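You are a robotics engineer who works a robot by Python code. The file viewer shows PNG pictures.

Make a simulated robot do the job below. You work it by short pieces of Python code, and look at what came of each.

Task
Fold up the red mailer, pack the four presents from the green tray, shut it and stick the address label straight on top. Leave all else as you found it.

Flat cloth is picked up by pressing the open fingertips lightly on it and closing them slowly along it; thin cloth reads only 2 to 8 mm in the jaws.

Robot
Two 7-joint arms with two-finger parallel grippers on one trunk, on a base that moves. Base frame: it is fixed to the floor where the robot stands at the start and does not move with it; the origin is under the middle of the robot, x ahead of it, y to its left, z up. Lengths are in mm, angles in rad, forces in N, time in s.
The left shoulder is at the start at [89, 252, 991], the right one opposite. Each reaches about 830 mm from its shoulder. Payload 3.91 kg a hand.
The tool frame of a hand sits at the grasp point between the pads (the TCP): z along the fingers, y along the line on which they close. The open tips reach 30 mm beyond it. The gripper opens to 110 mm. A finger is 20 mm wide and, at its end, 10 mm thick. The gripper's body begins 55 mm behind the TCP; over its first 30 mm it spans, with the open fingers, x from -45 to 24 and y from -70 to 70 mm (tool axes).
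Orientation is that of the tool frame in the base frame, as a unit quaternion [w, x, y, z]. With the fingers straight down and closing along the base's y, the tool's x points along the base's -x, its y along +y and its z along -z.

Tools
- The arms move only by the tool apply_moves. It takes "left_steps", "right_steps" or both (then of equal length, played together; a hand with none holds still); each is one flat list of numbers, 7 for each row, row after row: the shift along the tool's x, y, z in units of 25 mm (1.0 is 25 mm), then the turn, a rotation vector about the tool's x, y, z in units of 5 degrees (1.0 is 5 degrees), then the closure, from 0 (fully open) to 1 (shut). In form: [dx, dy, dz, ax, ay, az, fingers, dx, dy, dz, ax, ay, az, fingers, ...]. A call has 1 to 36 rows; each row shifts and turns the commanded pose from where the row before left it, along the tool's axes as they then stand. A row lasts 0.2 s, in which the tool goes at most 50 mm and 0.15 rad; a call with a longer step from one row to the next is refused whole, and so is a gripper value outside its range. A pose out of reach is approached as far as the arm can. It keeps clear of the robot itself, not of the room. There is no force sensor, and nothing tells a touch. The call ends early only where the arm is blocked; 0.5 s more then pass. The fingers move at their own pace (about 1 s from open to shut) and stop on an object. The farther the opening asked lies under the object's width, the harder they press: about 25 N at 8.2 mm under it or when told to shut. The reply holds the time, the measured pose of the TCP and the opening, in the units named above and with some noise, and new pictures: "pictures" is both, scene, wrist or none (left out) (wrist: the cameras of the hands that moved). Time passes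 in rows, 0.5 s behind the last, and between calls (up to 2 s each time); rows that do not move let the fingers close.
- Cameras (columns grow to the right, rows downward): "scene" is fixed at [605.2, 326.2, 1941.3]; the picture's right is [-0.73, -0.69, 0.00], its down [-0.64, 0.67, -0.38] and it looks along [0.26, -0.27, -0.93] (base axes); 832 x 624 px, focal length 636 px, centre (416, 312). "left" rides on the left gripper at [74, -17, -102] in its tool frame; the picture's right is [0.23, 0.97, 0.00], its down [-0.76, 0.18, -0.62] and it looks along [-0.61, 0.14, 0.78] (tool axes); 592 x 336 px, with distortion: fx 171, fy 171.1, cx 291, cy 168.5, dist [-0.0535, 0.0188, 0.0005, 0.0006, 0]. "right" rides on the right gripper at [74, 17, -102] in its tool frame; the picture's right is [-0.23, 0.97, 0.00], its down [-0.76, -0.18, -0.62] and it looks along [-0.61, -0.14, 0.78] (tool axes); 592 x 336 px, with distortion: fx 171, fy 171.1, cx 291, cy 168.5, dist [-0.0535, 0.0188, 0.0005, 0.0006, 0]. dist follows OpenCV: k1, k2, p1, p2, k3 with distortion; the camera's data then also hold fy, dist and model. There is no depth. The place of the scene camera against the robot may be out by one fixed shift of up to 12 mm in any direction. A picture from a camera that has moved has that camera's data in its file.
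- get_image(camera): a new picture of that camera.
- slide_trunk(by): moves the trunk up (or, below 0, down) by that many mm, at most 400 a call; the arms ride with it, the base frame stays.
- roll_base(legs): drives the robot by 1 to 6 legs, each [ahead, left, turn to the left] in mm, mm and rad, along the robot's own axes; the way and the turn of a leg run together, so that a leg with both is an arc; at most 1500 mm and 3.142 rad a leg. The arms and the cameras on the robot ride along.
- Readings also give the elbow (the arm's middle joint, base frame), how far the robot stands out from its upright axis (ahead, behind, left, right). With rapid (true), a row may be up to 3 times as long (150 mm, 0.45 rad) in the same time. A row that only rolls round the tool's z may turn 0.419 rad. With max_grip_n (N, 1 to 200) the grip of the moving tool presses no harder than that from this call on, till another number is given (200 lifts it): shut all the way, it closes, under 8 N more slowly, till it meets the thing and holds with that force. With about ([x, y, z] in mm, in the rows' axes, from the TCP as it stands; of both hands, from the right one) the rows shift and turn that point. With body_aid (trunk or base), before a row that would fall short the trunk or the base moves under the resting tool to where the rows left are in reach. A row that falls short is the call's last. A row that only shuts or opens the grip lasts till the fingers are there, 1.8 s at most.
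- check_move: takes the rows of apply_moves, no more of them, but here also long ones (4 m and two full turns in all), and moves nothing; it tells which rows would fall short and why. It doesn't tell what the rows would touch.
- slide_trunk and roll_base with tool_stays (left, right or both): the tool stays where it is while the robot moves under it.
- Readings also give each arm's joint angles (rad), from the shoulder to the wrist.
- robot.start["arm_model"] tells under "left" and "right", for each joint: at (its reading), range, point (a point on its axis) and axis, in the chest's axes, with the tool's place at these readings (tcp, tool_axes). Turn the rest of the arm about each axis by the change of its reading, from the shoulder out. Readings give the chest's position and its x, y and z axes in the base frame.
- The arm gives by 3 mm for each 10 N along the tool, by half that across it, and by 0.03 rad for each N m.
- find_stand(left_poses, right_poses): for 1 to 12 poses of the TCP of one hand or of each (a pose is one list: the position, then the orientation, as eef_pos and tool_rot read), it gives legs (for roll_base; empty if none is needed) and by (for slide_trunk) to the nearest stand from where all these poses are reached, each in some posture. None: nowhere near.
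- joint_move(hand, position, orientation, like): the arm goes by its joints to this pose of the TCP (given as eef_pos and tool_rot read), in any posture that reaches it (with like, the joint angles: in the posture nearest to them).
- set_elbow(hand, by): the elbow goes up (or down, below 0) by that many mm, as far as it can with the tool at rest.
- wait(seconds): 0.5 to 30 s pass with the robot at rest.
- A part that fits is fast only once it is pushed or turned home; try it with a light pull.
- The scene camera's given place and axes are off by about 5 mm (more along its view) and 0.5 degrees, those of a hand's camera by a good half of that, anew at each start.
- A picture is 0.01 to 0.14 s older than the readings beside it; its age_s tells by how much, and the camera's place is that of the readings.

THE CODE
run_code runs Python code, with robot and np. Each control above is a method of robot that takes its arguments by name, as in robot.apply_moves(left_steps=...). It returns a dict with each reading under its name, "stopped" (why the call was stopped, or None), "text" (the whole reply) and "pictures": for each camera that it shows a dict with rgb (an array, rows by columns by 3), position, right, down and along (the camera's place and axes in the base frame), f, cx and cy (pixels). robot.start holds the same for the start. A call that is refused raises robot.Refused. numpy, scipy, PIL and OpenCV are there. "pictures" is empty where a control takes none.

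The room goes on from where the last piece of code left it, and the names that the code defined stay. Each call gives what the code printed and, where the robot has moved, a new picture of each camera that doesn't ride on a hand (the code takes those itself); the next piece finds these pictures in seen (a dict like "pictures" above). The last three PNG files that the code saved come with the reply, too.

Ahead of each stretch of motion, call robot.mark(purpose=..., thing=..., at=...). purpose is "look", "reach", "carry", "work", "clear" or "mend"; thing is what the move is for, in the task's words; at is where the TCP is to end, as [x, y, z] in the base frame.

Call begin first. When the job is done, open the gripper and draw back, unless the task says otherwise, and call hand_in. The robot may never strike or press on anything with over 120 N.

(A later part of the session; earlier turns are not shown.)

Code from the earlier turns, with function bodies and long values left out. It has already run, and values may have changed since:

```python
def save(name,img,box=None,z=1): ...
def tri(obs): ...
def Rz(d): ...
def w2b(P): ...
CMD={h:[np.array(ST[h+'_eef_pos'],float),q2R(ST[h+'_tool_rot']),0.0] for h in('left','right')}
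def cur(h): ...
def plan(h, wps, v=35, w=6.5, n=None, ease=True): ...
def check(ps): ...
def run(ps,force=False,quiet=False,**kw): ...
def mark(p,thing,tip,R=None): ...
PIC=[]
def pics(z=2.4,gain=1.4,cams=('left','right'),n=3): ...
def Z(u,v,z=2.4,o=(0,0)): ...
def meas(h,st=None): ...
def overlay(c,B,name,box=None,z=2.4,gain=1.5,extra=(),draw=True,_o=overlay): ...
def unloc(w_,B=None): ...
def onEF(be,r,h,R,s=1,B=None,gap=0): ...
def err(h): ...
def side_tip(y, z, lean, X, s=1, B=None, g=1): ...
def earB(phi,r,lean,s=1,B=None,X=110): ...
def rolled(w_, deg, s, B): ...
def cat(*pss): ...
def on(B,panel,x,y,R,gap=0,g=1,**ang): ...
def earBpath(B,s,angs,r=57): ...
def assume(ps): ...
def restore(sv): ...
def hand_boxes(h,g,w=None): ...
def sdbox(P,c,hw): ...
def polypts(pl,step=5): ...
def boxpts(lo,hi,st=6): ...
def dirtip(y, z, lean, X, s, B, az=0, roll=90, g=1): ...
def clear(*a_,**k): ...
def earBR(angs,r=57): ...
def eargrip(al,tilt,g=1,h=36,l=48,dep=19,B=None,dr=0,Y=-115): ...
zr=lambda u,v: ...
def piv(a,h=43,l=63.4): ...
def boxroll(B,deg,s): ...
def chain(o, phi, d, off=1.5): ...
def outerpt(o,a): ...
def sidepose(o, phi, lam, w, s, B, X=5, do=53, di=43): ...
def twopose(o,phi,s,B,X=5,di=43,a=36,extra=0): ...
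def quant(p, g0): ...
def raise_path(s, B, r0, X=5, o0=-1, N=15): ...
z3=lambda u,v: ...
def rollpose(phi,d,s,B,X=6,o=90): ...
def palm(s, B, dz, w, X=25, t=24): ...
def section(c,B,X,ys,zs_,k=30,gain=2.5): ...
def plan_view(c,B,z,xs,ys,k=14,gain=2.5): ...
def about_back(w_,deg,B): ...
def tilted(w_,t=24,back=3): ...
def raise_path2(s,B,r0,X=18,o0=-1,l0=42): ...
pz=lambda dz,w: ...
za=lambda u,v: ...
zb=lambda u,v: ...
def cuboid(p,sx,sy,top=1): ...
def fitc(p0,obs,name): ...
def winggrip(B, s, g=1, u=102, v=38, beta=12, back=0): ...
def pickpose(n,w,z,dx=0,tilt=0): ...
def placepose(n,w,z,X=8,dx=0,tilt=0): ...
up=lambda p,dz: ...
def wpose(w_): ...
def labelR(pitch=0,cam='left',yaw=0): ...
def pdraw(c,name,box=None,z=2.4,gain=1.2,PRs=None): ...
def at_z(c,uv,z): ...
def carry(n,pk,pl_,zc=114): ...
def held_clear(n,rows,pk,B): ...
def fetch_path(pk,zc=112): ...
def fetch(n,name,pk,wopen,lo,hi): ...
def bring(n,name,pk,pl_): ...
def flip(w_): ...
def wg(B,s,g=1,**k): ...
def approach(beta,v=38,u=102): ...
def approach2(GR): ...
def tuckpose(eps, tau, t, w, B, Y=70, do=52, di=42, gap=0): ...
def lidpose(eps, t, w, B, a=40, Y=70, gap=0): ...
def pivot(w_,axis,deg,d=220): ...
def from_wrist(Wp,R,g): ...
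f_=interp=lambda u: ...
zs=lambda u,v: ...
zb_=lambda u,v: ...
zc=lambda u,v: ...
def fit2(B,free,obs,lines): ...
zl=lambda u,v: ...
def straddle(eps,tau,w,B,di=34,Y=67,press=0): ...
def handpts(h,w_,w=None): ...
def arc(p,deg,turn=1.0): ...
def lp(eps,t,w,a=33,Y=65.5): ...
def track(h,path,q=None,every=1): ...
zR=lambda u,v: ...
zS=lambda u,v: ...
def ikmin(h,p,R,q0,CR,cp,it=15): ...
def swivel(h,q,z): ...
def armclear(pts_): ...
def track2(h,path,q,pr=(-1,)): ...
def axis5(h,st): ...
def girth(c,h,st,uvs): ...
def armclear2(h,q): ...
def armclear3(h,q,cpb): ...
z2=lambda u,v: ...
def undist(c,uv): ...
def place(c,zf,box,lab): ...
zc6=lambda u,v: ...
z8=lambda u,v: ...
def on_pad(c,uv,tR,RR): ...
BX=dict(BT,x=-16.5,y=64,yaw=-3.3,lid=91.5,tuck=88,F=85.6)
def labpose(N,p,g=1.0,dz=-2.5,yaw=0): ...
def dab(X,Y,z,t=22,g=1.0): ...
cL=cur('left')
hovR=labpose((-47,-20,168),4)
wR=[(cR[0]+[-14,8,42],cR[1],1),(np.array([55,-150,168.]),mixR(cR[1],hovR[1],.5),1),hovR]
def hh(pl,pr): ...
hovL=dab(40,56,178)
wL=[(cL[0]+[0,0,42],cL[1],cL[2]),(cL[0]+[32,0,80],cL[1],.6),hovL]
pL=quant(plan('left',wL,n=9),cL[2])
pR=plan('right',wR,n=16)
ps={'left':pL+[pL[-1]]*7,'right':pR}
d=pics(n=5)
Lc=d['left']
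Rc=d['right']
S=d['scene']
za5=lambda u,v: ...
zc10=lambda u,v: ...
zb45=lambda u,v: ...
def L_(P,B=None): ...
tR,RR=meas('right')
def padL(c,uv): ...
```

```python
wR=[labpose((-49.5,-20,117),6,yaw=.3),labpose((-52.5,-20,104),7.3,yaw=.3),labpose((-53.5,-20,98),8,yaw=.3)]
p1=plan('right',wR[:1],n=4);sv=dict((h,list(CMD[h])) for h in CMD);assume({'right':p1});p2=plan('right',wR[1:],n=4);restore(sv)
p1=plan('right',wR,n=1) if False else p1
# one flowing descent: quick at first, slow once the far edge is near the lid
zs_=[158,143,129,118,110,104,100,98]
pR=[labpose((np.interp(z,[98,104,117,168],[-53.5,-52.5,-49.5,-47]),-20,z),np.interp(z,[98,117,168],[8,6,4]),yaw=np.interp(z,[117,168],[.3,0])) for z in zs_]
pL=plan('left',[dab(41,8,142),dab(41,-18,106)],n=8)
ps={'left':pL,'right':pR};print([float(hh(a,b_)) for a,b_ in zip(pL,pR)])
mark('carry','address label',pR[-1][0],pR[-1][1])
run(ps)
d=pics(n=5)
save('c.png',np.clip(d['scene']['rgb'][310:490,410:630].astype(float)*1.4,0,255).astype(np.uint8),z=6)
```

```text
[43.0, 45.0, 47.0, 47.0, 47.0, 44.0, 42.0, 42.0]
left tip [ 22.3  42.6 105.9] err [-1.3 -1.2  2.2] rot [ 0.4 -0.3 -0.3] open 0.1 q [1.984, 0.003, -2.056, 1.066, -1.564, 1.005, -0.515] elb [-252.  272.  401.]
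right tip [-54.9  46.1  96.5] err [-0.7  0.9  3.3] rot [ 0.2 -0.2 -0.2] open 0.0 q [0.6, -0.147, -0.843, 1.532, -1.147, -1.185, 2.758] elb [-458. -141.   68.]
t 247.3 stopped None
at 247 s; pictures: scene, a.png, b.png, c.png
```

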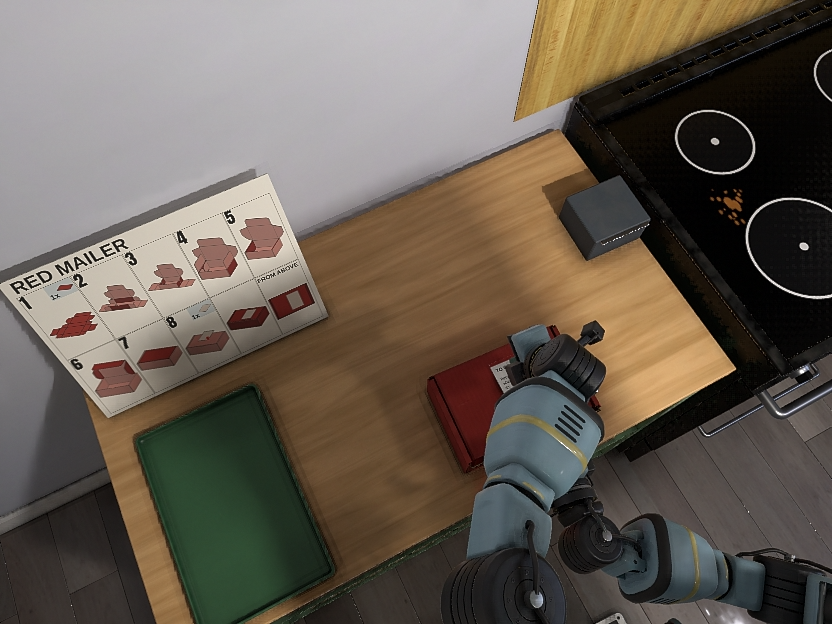

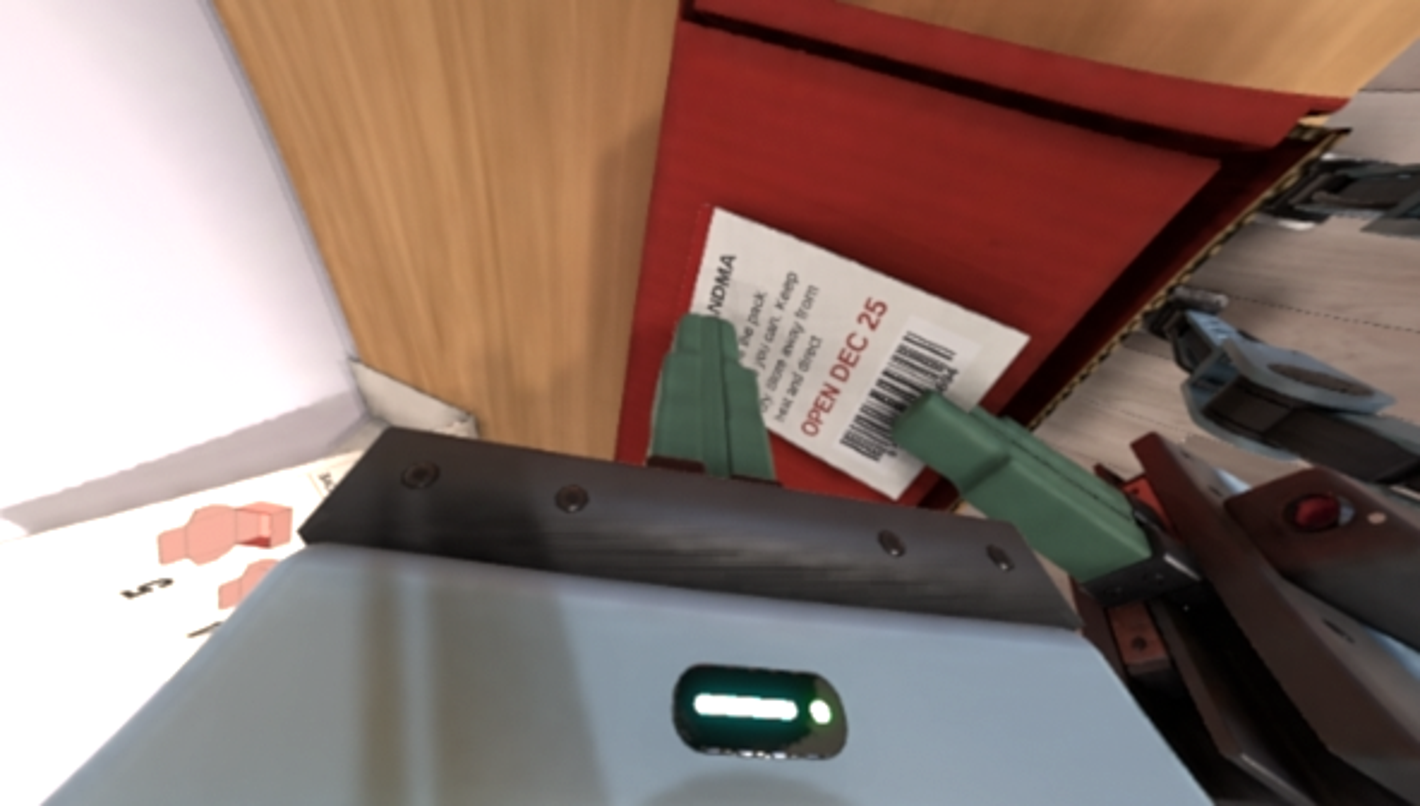

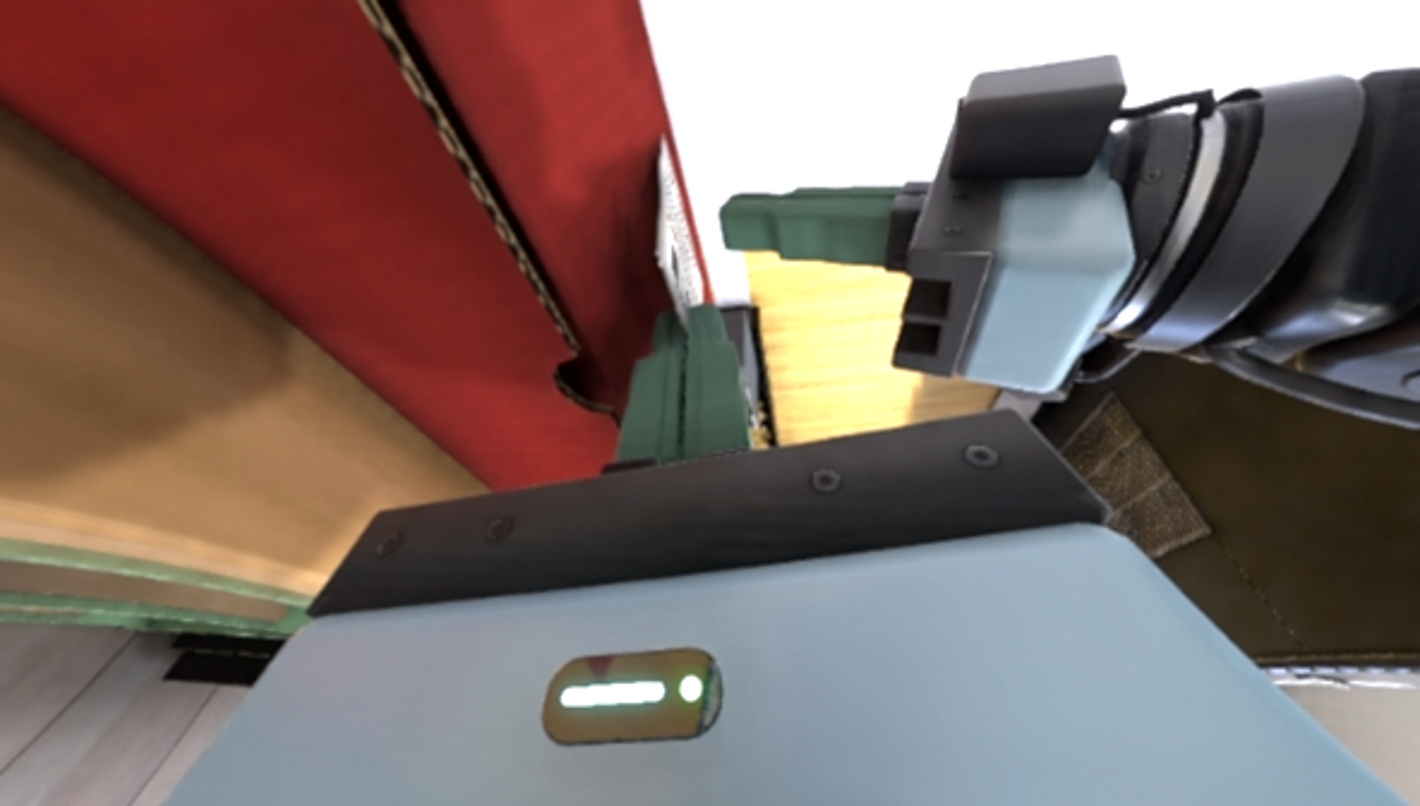

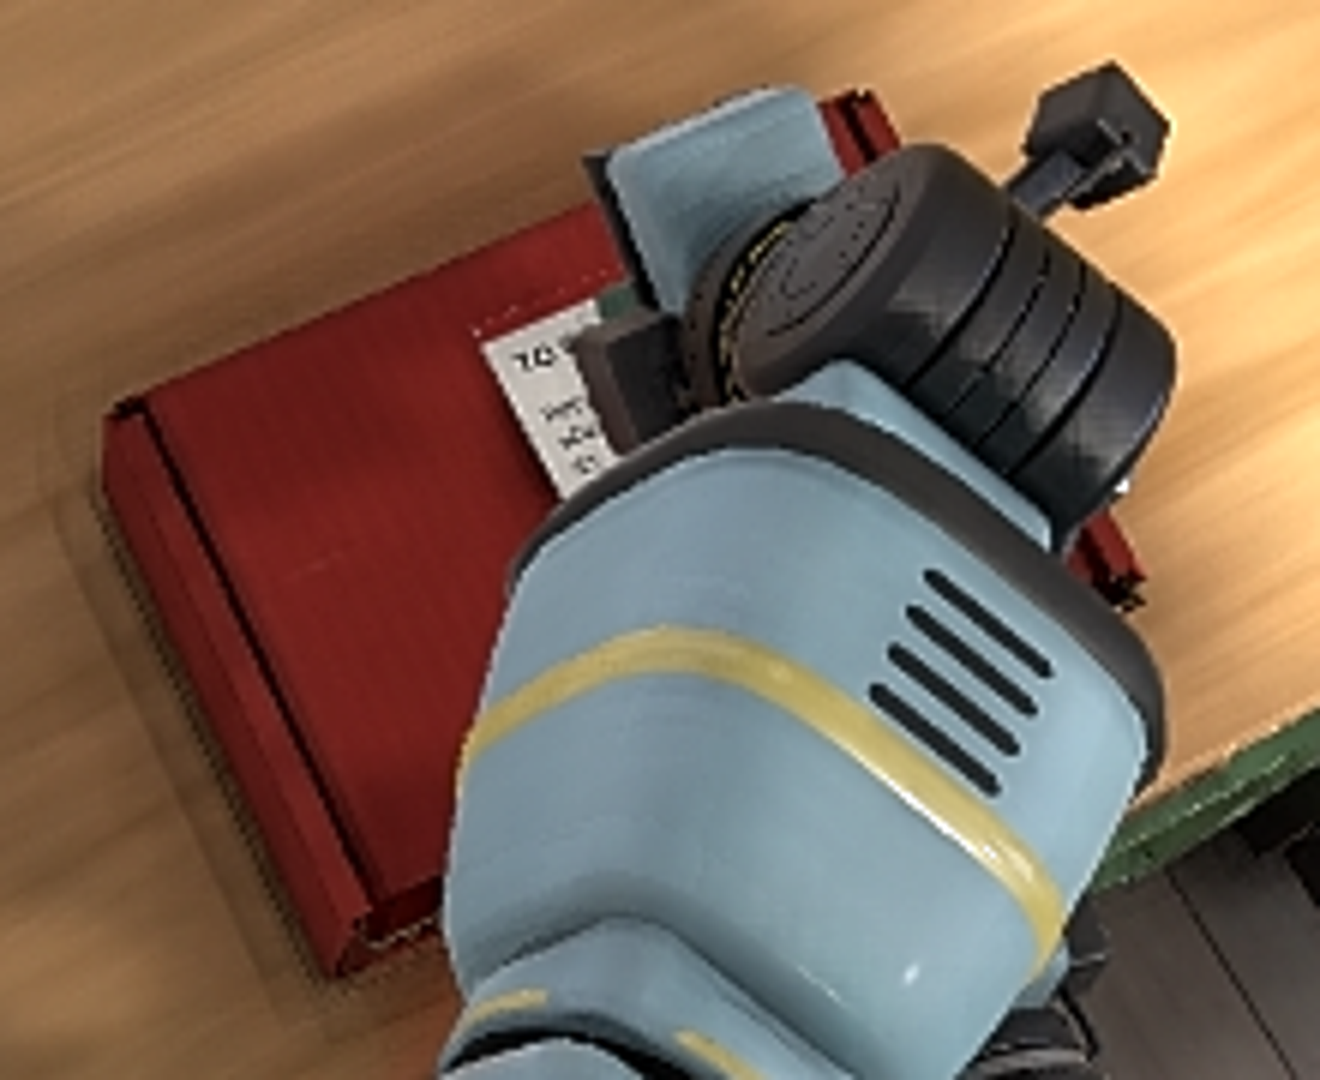

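```python
Lc=d['left'];Rc=d['right']
save('a.png',plan_view(Lc,BX,81.3,(-95,90),(60,-130),k=6,gain=1.3))
zL=lambda u,v:Z(u,v)
print('far edge',[L_(at_z(Lc,zL(*p),81.5)).round(1) for p in ((714,207),(690,312))])
print('back edge',[L_(at_z(Lc,zL(*p),81.5)).round(1) for p in ((680,20),(648,230),(616,455))])
print('lid right edge',[L_(at_z(Lc,zL(*p),z)).round(1) for p,z in (((685,22),81.3),((1222,161),79.8))])
print('label right edge',[L_(at_z(Lc,zL(*p),z)).round(1) for p,z in (((714,207),82),((1030,337),99))])
save('b.png',np.clip(Rc['rgb'][30:150,220:340].astype(float)*1.1,0,255).astype(np.uint8),z=8)
```

```text
far edge [array([ 52.8, -56.8,  81.5]), array([ 52.8, -14.4,  81.5])]
back edge [array([  76.6, -104.8,   81.5]), array([ 77.3, -40.9,  81.5]), array([78.1, 89. , 81.5])]
lid right edge [array([  75. , -104.6,   81.3]), array([ -69.5, -103.8,   79.8])]
label right edge [array([ 52.6, -56.9,  82. ]), array([-53.5, -56.2,  99. ])]
at 247 s; pictures: a.png, b.png
```

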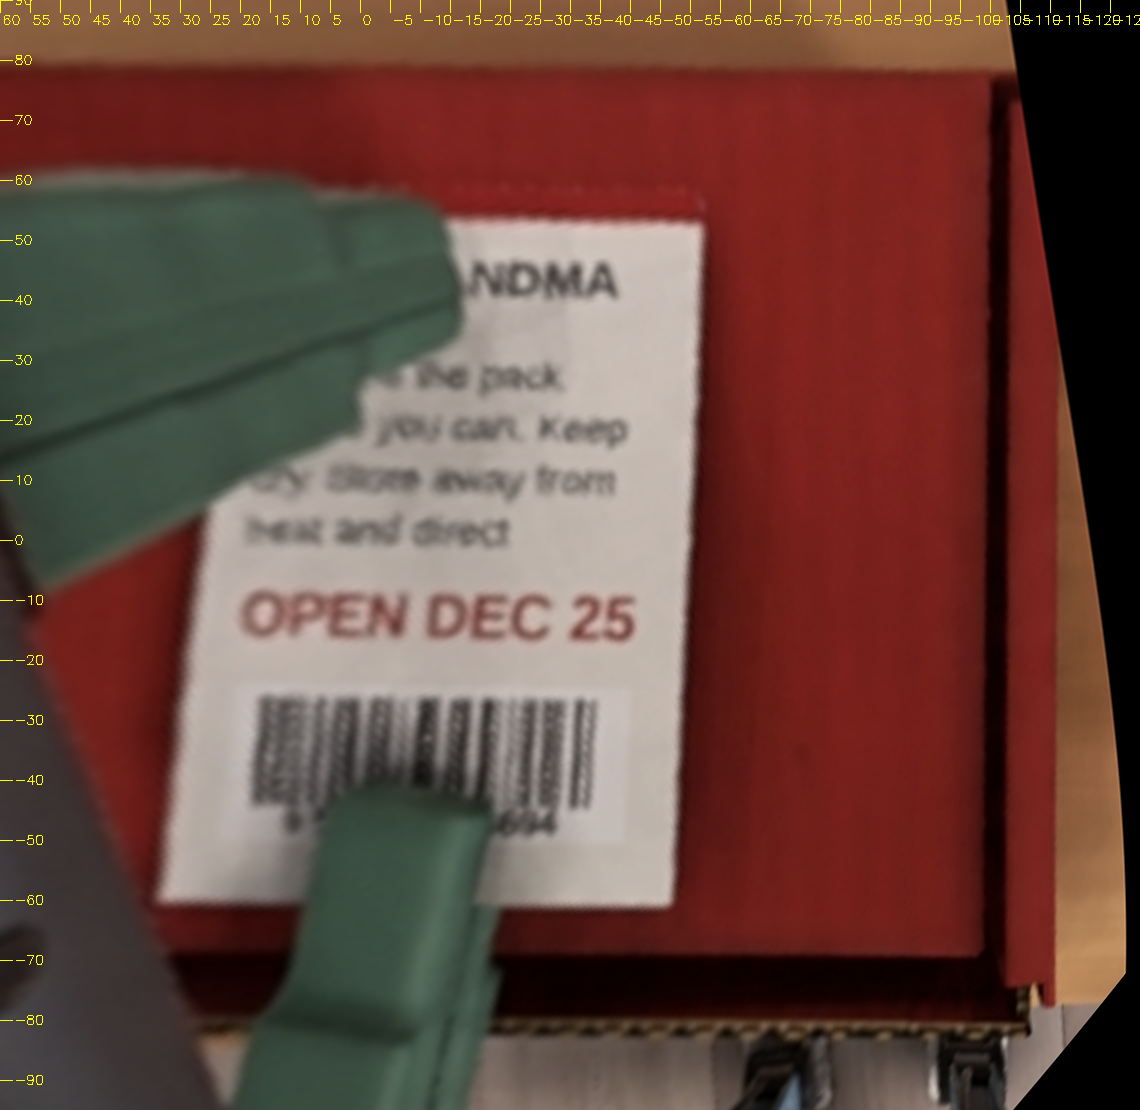

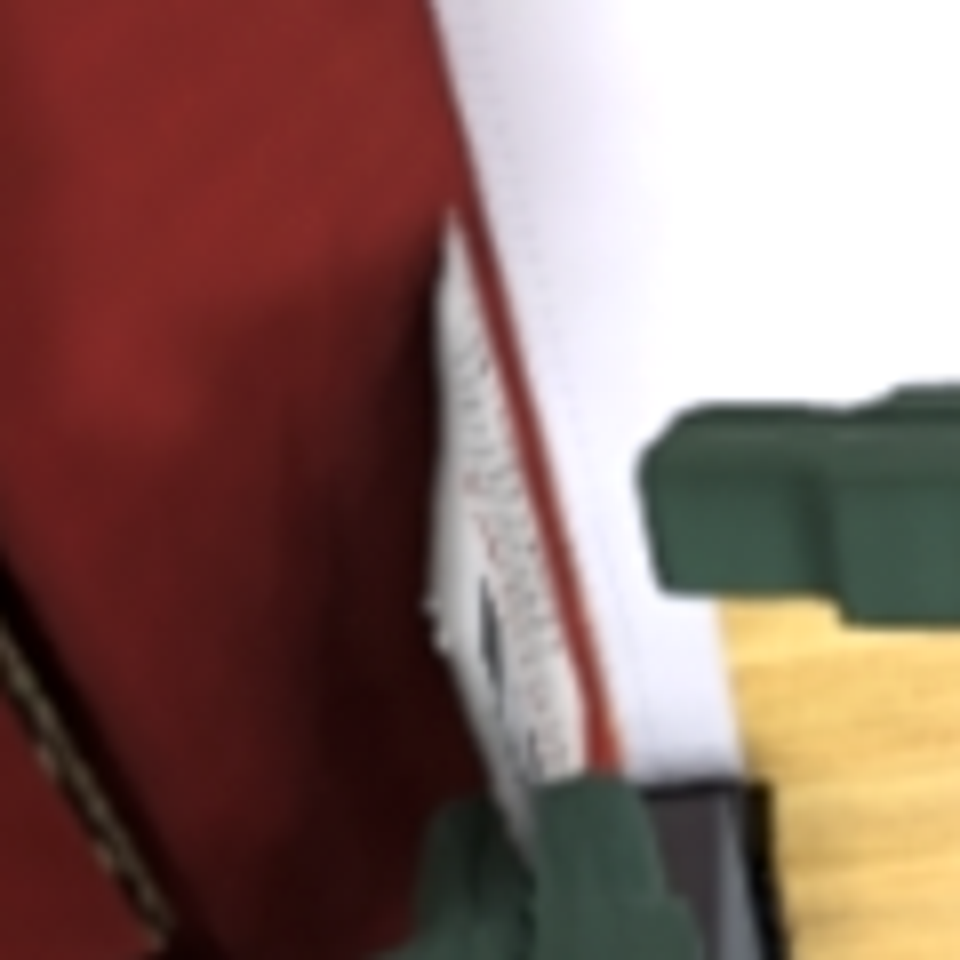

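```python
pL=[dab(46,-18,98),dab(49,-18,90),dab(49.5,-18,85.5),dab(49.5,-18,83.3),dab(49.5,-18,82.3)]
mark('work','address label',pL[-1][0],pL[-1][1])
run({'left':pL})
d=pics(n=5)
Lc=d['left'];Rc=d['right']
overlay(Rc,BX,'c.png',(100,0,340,220),5,1.3)
```

```text
left tip [30.9 41.9 84.2] err [-1.2 -1.3  4.1] rot [ 0.1 -0.6 -0.3] open 0.1 q [1.93, -0.026, -2.061, 0.983, -1.571, 0.983, -0.553] elb [-253.  261.  386.]
right tip [-55.   46.   96.5] err [-0.8  0.9  3.4] rot [ 0.2 -0.1 -0.3] open 0.0 q [0.6, -0.147, -0.843, 1.532, -1.147, -1.185, 2.758] elb [-458. -141.   68.]
t 248.5 stopped None
at 249 s; pictures: scene, a.png, b.png, c.png
```

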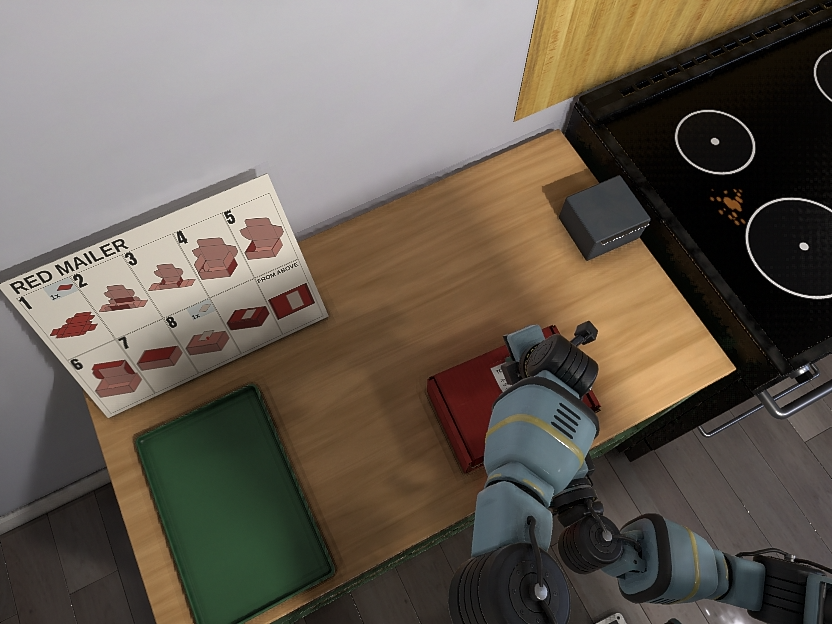

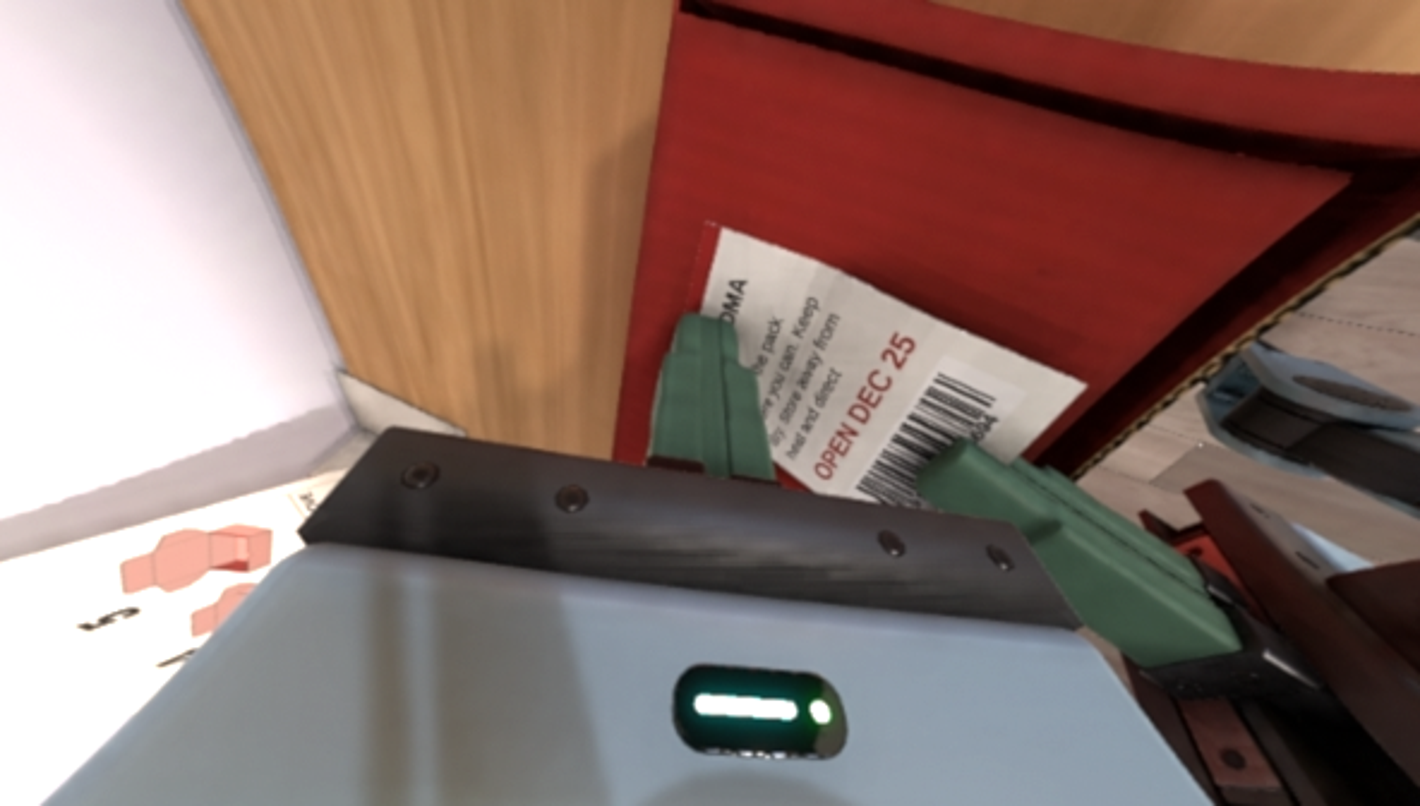

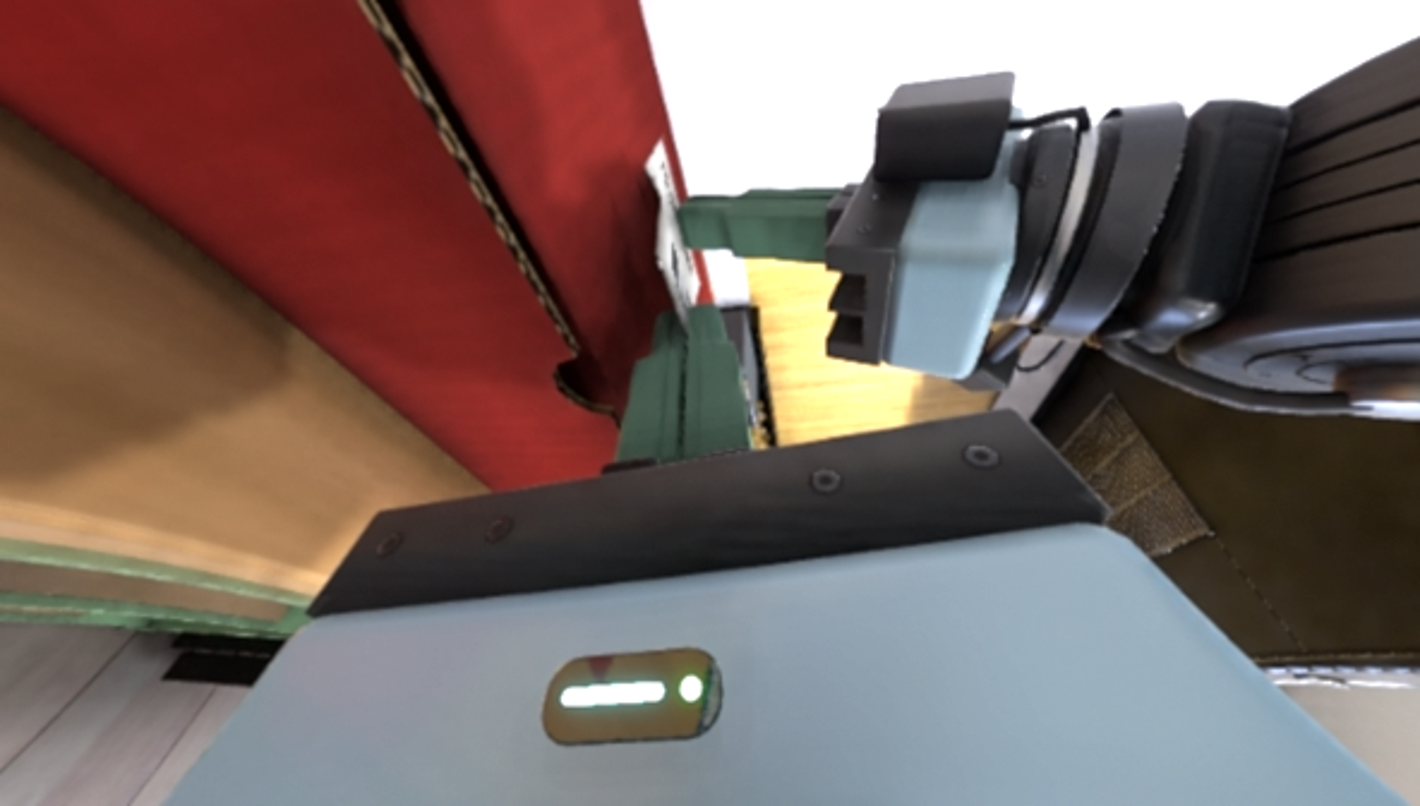

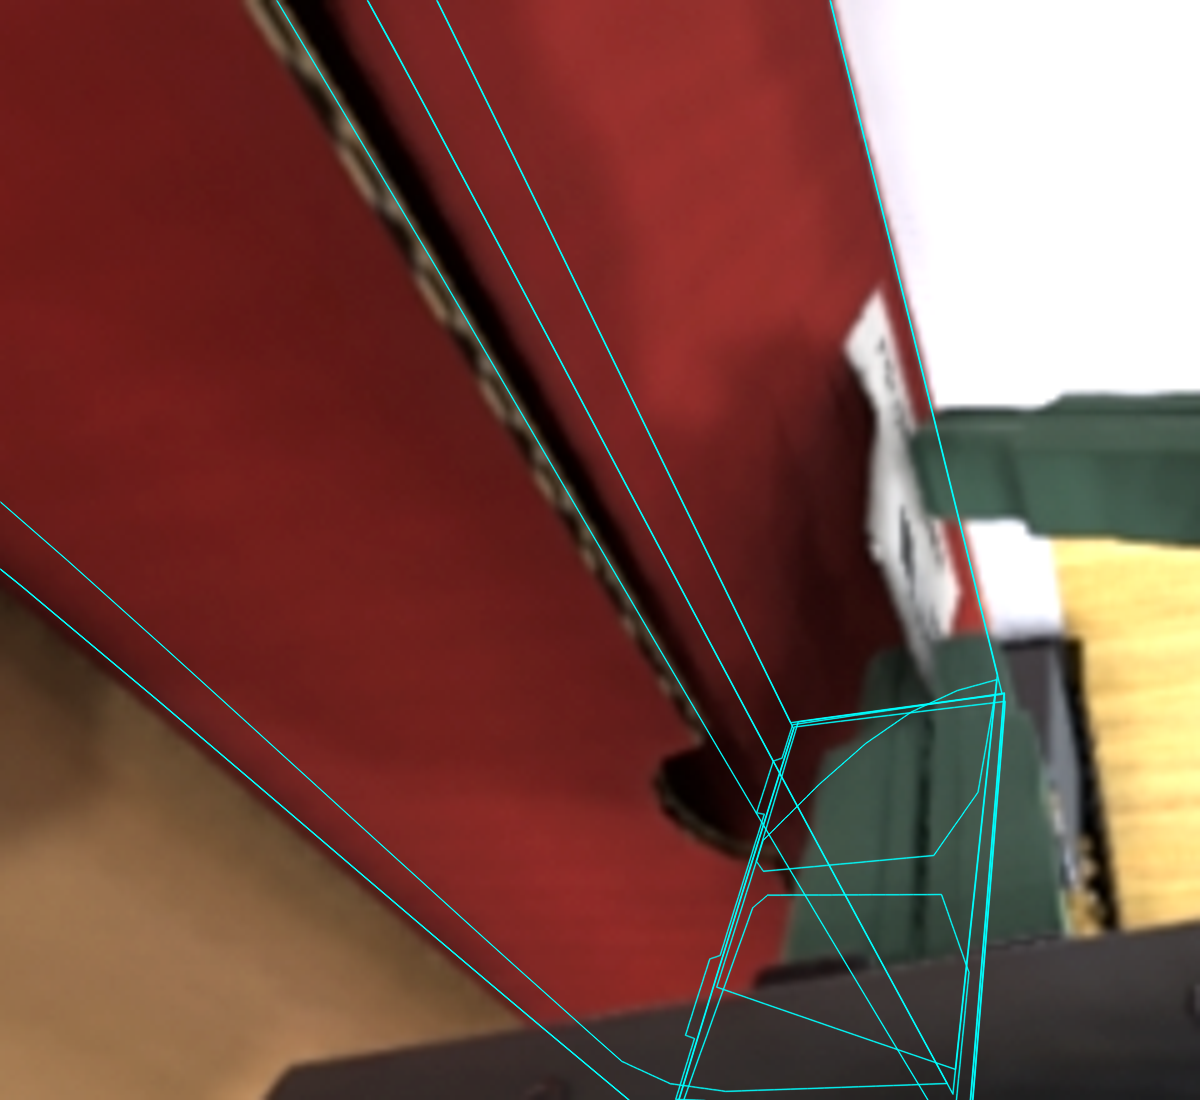

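```python
c0=cur('right');ax=c0[1][:,2];g8=1-8/110
p_=[(c0[0]+[0,0,1.5],c0[1],g8),(c0[0]+[0,0,2.2],c0[1],g8),(c0[0]+[0,0,2.2]-6*ax*[1,1,0],c0[1],g8),(c0[0]+[0,0,2.2]-17*ax*[1,1,0],c0[1],g8),(c0[0]+[0,0,3]-34*ax*[1,1,0],c0[1],g8)]
sv=dict((h,list(CMD[h])) for h in CMD);assume({'right':p_})
restR=(np.array([-150,-35,135.]),Rz(2)@labelR(14),1-50/110)
p2=plan('right',[(c0[0]+[-68,-8,12],c0[1],g8),restR],n=6);restore(sv)
ps={'right':quant(p_+p2,1.0)}
print(check(ps),[float(hh(cur('left'),p)) for p in ps['right']],hh(dab(-38,-18,82),restR),[clear('right',p,BX,lim=1) for p in ps['right']])
mark('clear','address label',restR[0],restR[1])
run(ps)
d=pics(n=5)
Lc=d['left'];Rc=d['right']
```

```text
every row is in reach [19.0, 19.0, 22.0, 24.0, 30.0, 41.0, 56.0, 60.0, 63.0, 71.0, 77.0] 41.0 [[('fin-', 'F', 0.5), ('tip-', 'lid', 0.3), ('fin-', 'lid', -1.0), ('fin-', 'tuck', -0.0)], [('fin-', 'lid', -0.3), ('fin-', 'tuck', 0.7)], [('fin-', 'F', 0.4), ('tip-', 'lid', 0.9), ('fin-', 'lid', -0.1), ('fin-', 'tuck', -0.1)], [('fin-', 'F', -1.1), ('tip-', 'lid', 0.9)], [], [], [], [], [], [], []]
left tip [31.  41.8 84.2] err [-1.1 -1.4  4.1] rot [ 0.1 -0.6 -0.3] open 0.1 q [1.929, -0.026, -2.061, 0.981, -1.571, 0.983, -0.555] elb [-253.  263.  384.]
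right tip [-150.7  -35.4  138.3] err [-0.7 -0.4  3.2] rot [ 0.1 -0.  -0.1] open 50.4 q [0.403, 0.237, -0.826, 2.255, -0.707, -1.232, 2.395] elb [-518. -268.   51.]
t 251.2 stopped None
at 251 s; pictures: scene, a.png, b.png
```

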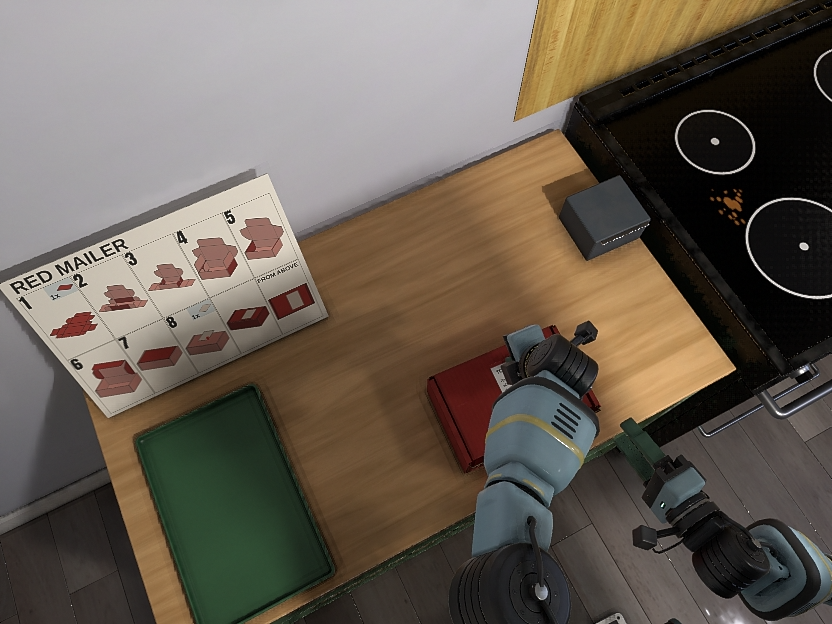

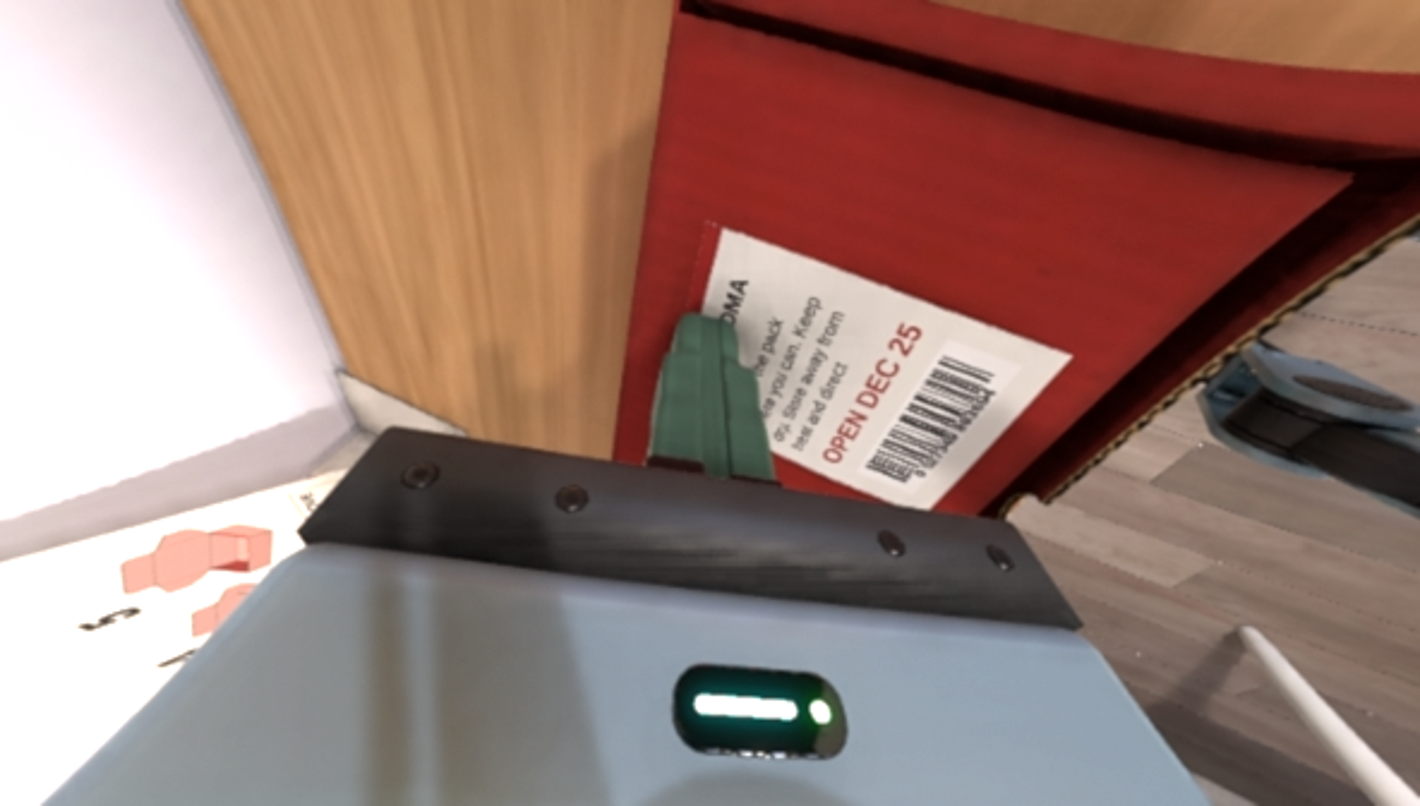

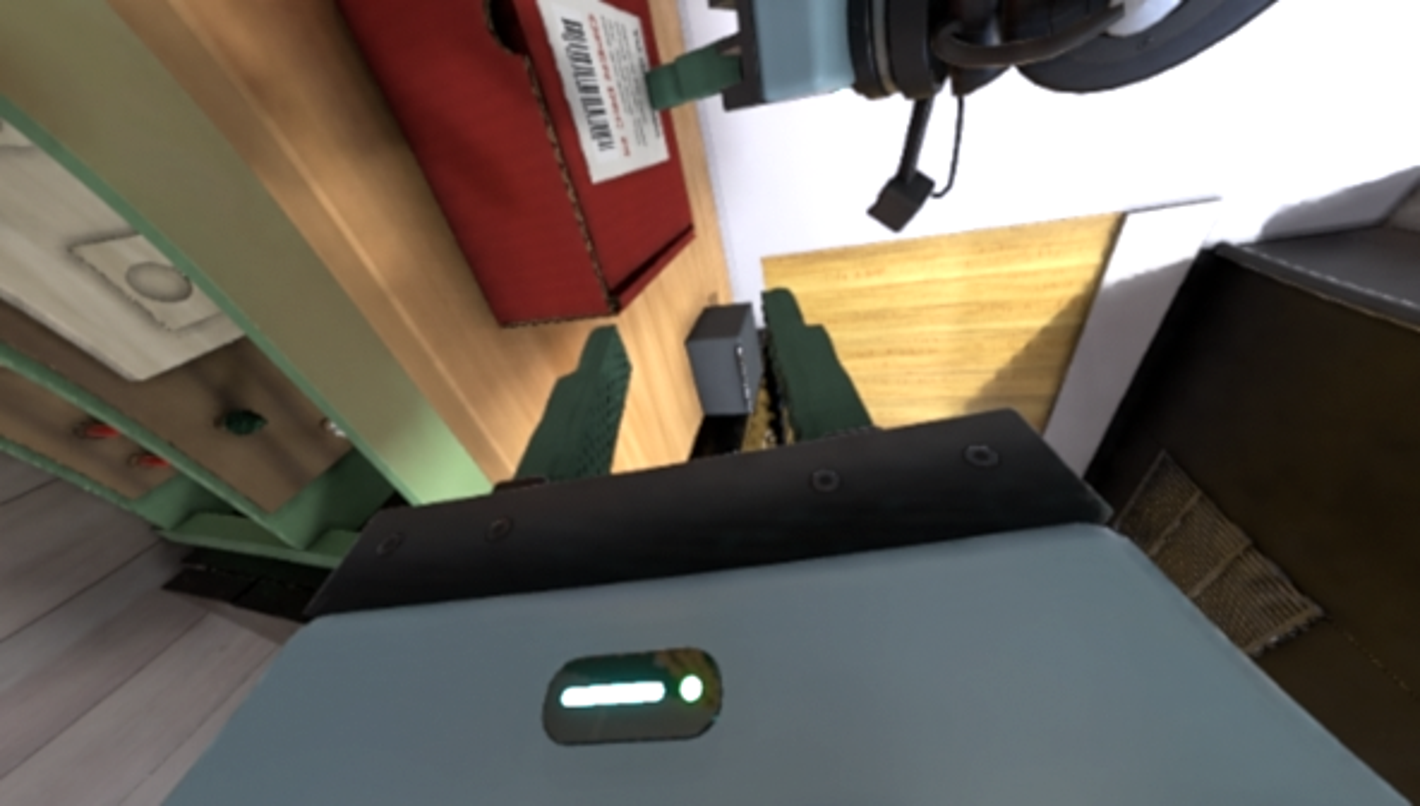

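```python
a_=PIC[-2]['left']['rgb'][85:215,285:460].astype(float)
save('a.png',np.clip((a_-110)*3.0,0,255).astype(np.uint8),z=8)
save('b.png',plan_view(PIC[-1]['left'],BX,81,(-95,90),(60,-130),k=6,gain=1.3))
save('c.png',np.clip(PIC[-1]['right']['rgb'][0:140,190:300].astype(float)*1.3,0,255).astype(np.uint8),z=8)
```

```text
at 251 s; pictures: a.png, b.png, c.png
```

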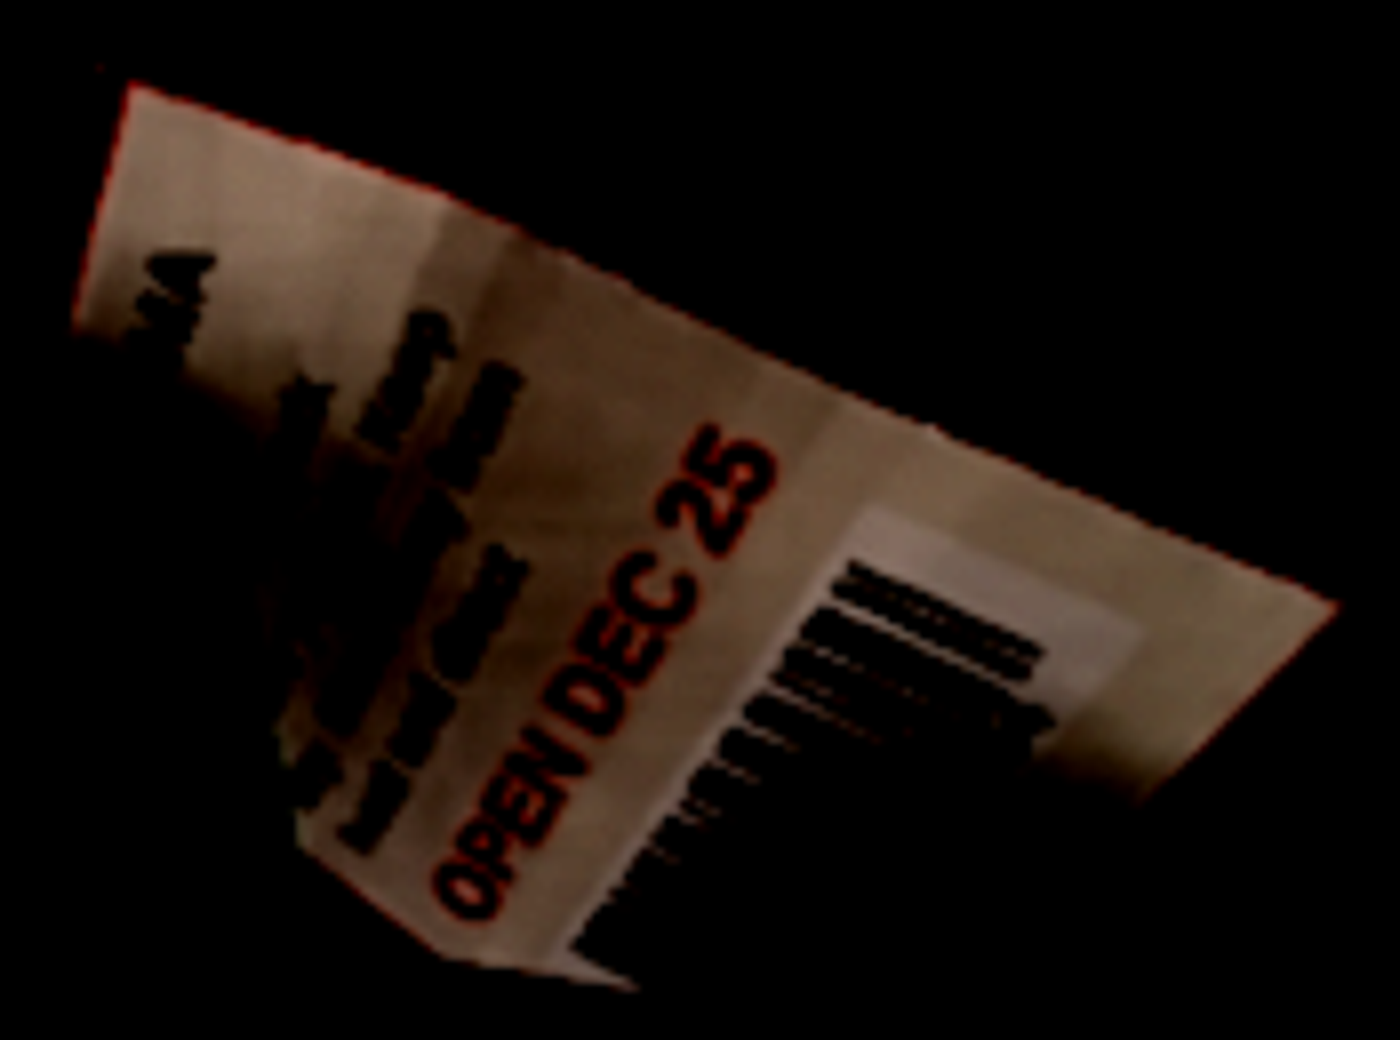

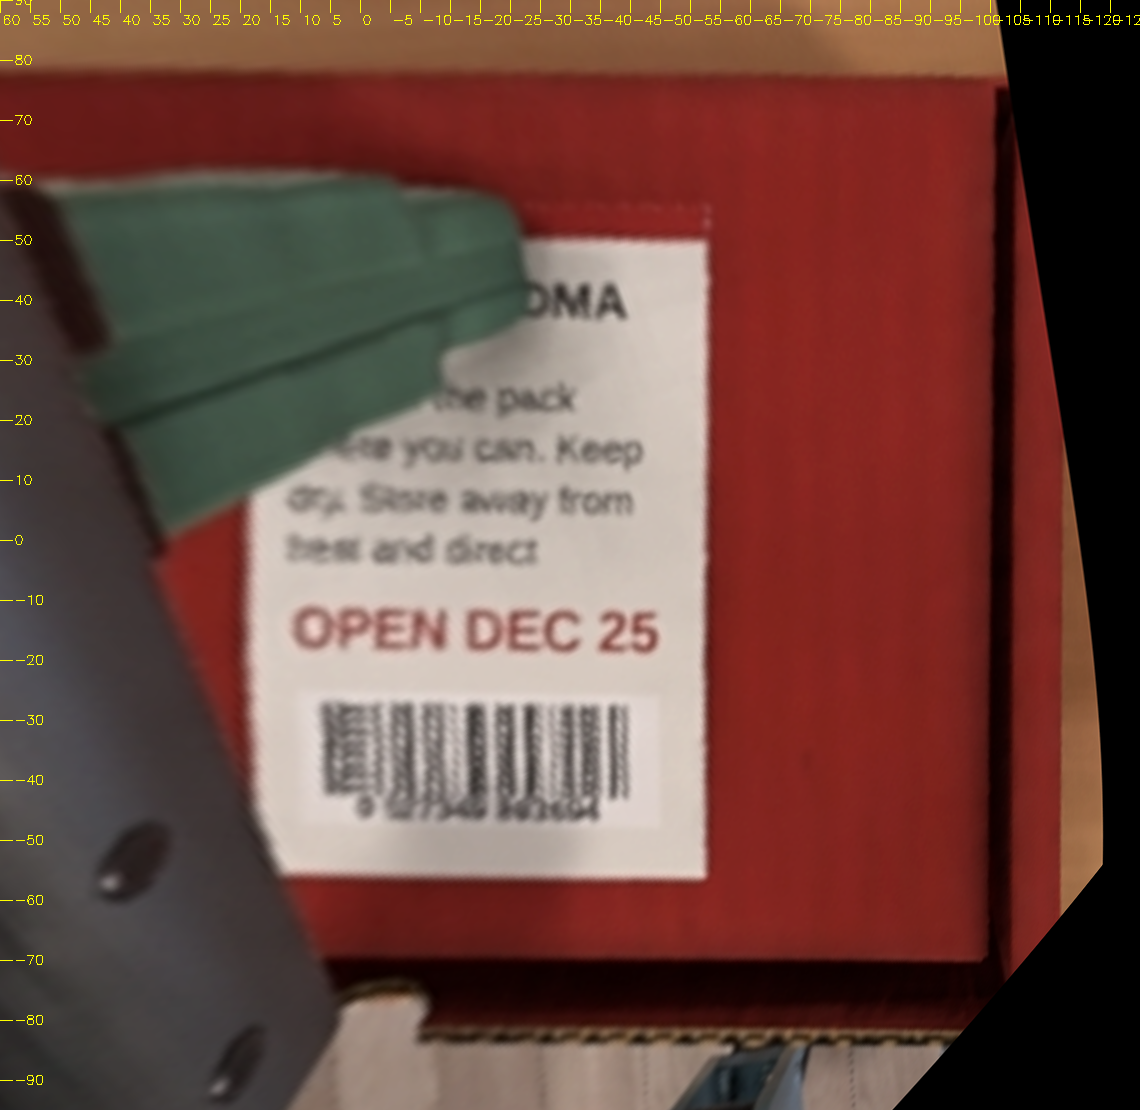

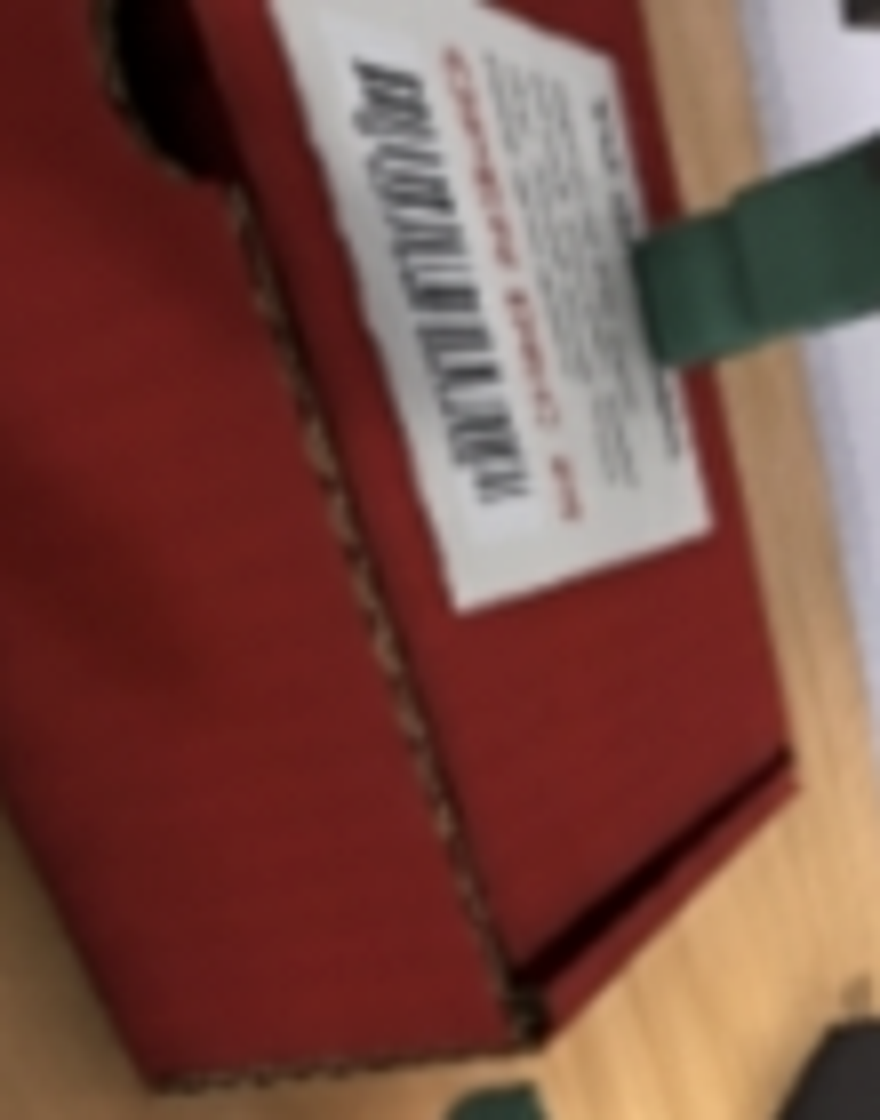

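```python
pL=[dab(46,-18,89),dab(30,-18,93),dab(14,-18,90.5),dab(10.5,-18,85),dab(10.5,-18,82.3),dab(10.5,-18,81.3)]
mark('work','address label',pL[-1][0],pL[-1][1])
run({'left':pL})
d=pics(n=3,cams=('left',))
save('c.png',np.clip(d['right']['rgb'][0:140,190:300].astype(float)*1.3,0,255).astype(np.uint8),z=8)
```

```text
left tip [-8.  45.3 83.3] err [-1.2 -0.2  4.2] rot [ 0.3 -0.5 -0.3] open 0.1 q [2.0, 0.033, -2.119, 1.229, -1.623, 0.951, -0.361] elb [-254.  282.  409.]
right tip [-151.8  -33.3  139.2] err [-1.8  1.9  4.1] rot [ 0.  -0.1 -0.3] open 50.4 q [0.401, 0.236, -0.827, 2.251, -0.71, -1.232, 2.398] elb [-520. -270.   49.]
t 252.6 stopped None
at 253 s; pictures: scene, a.png, c.png
```

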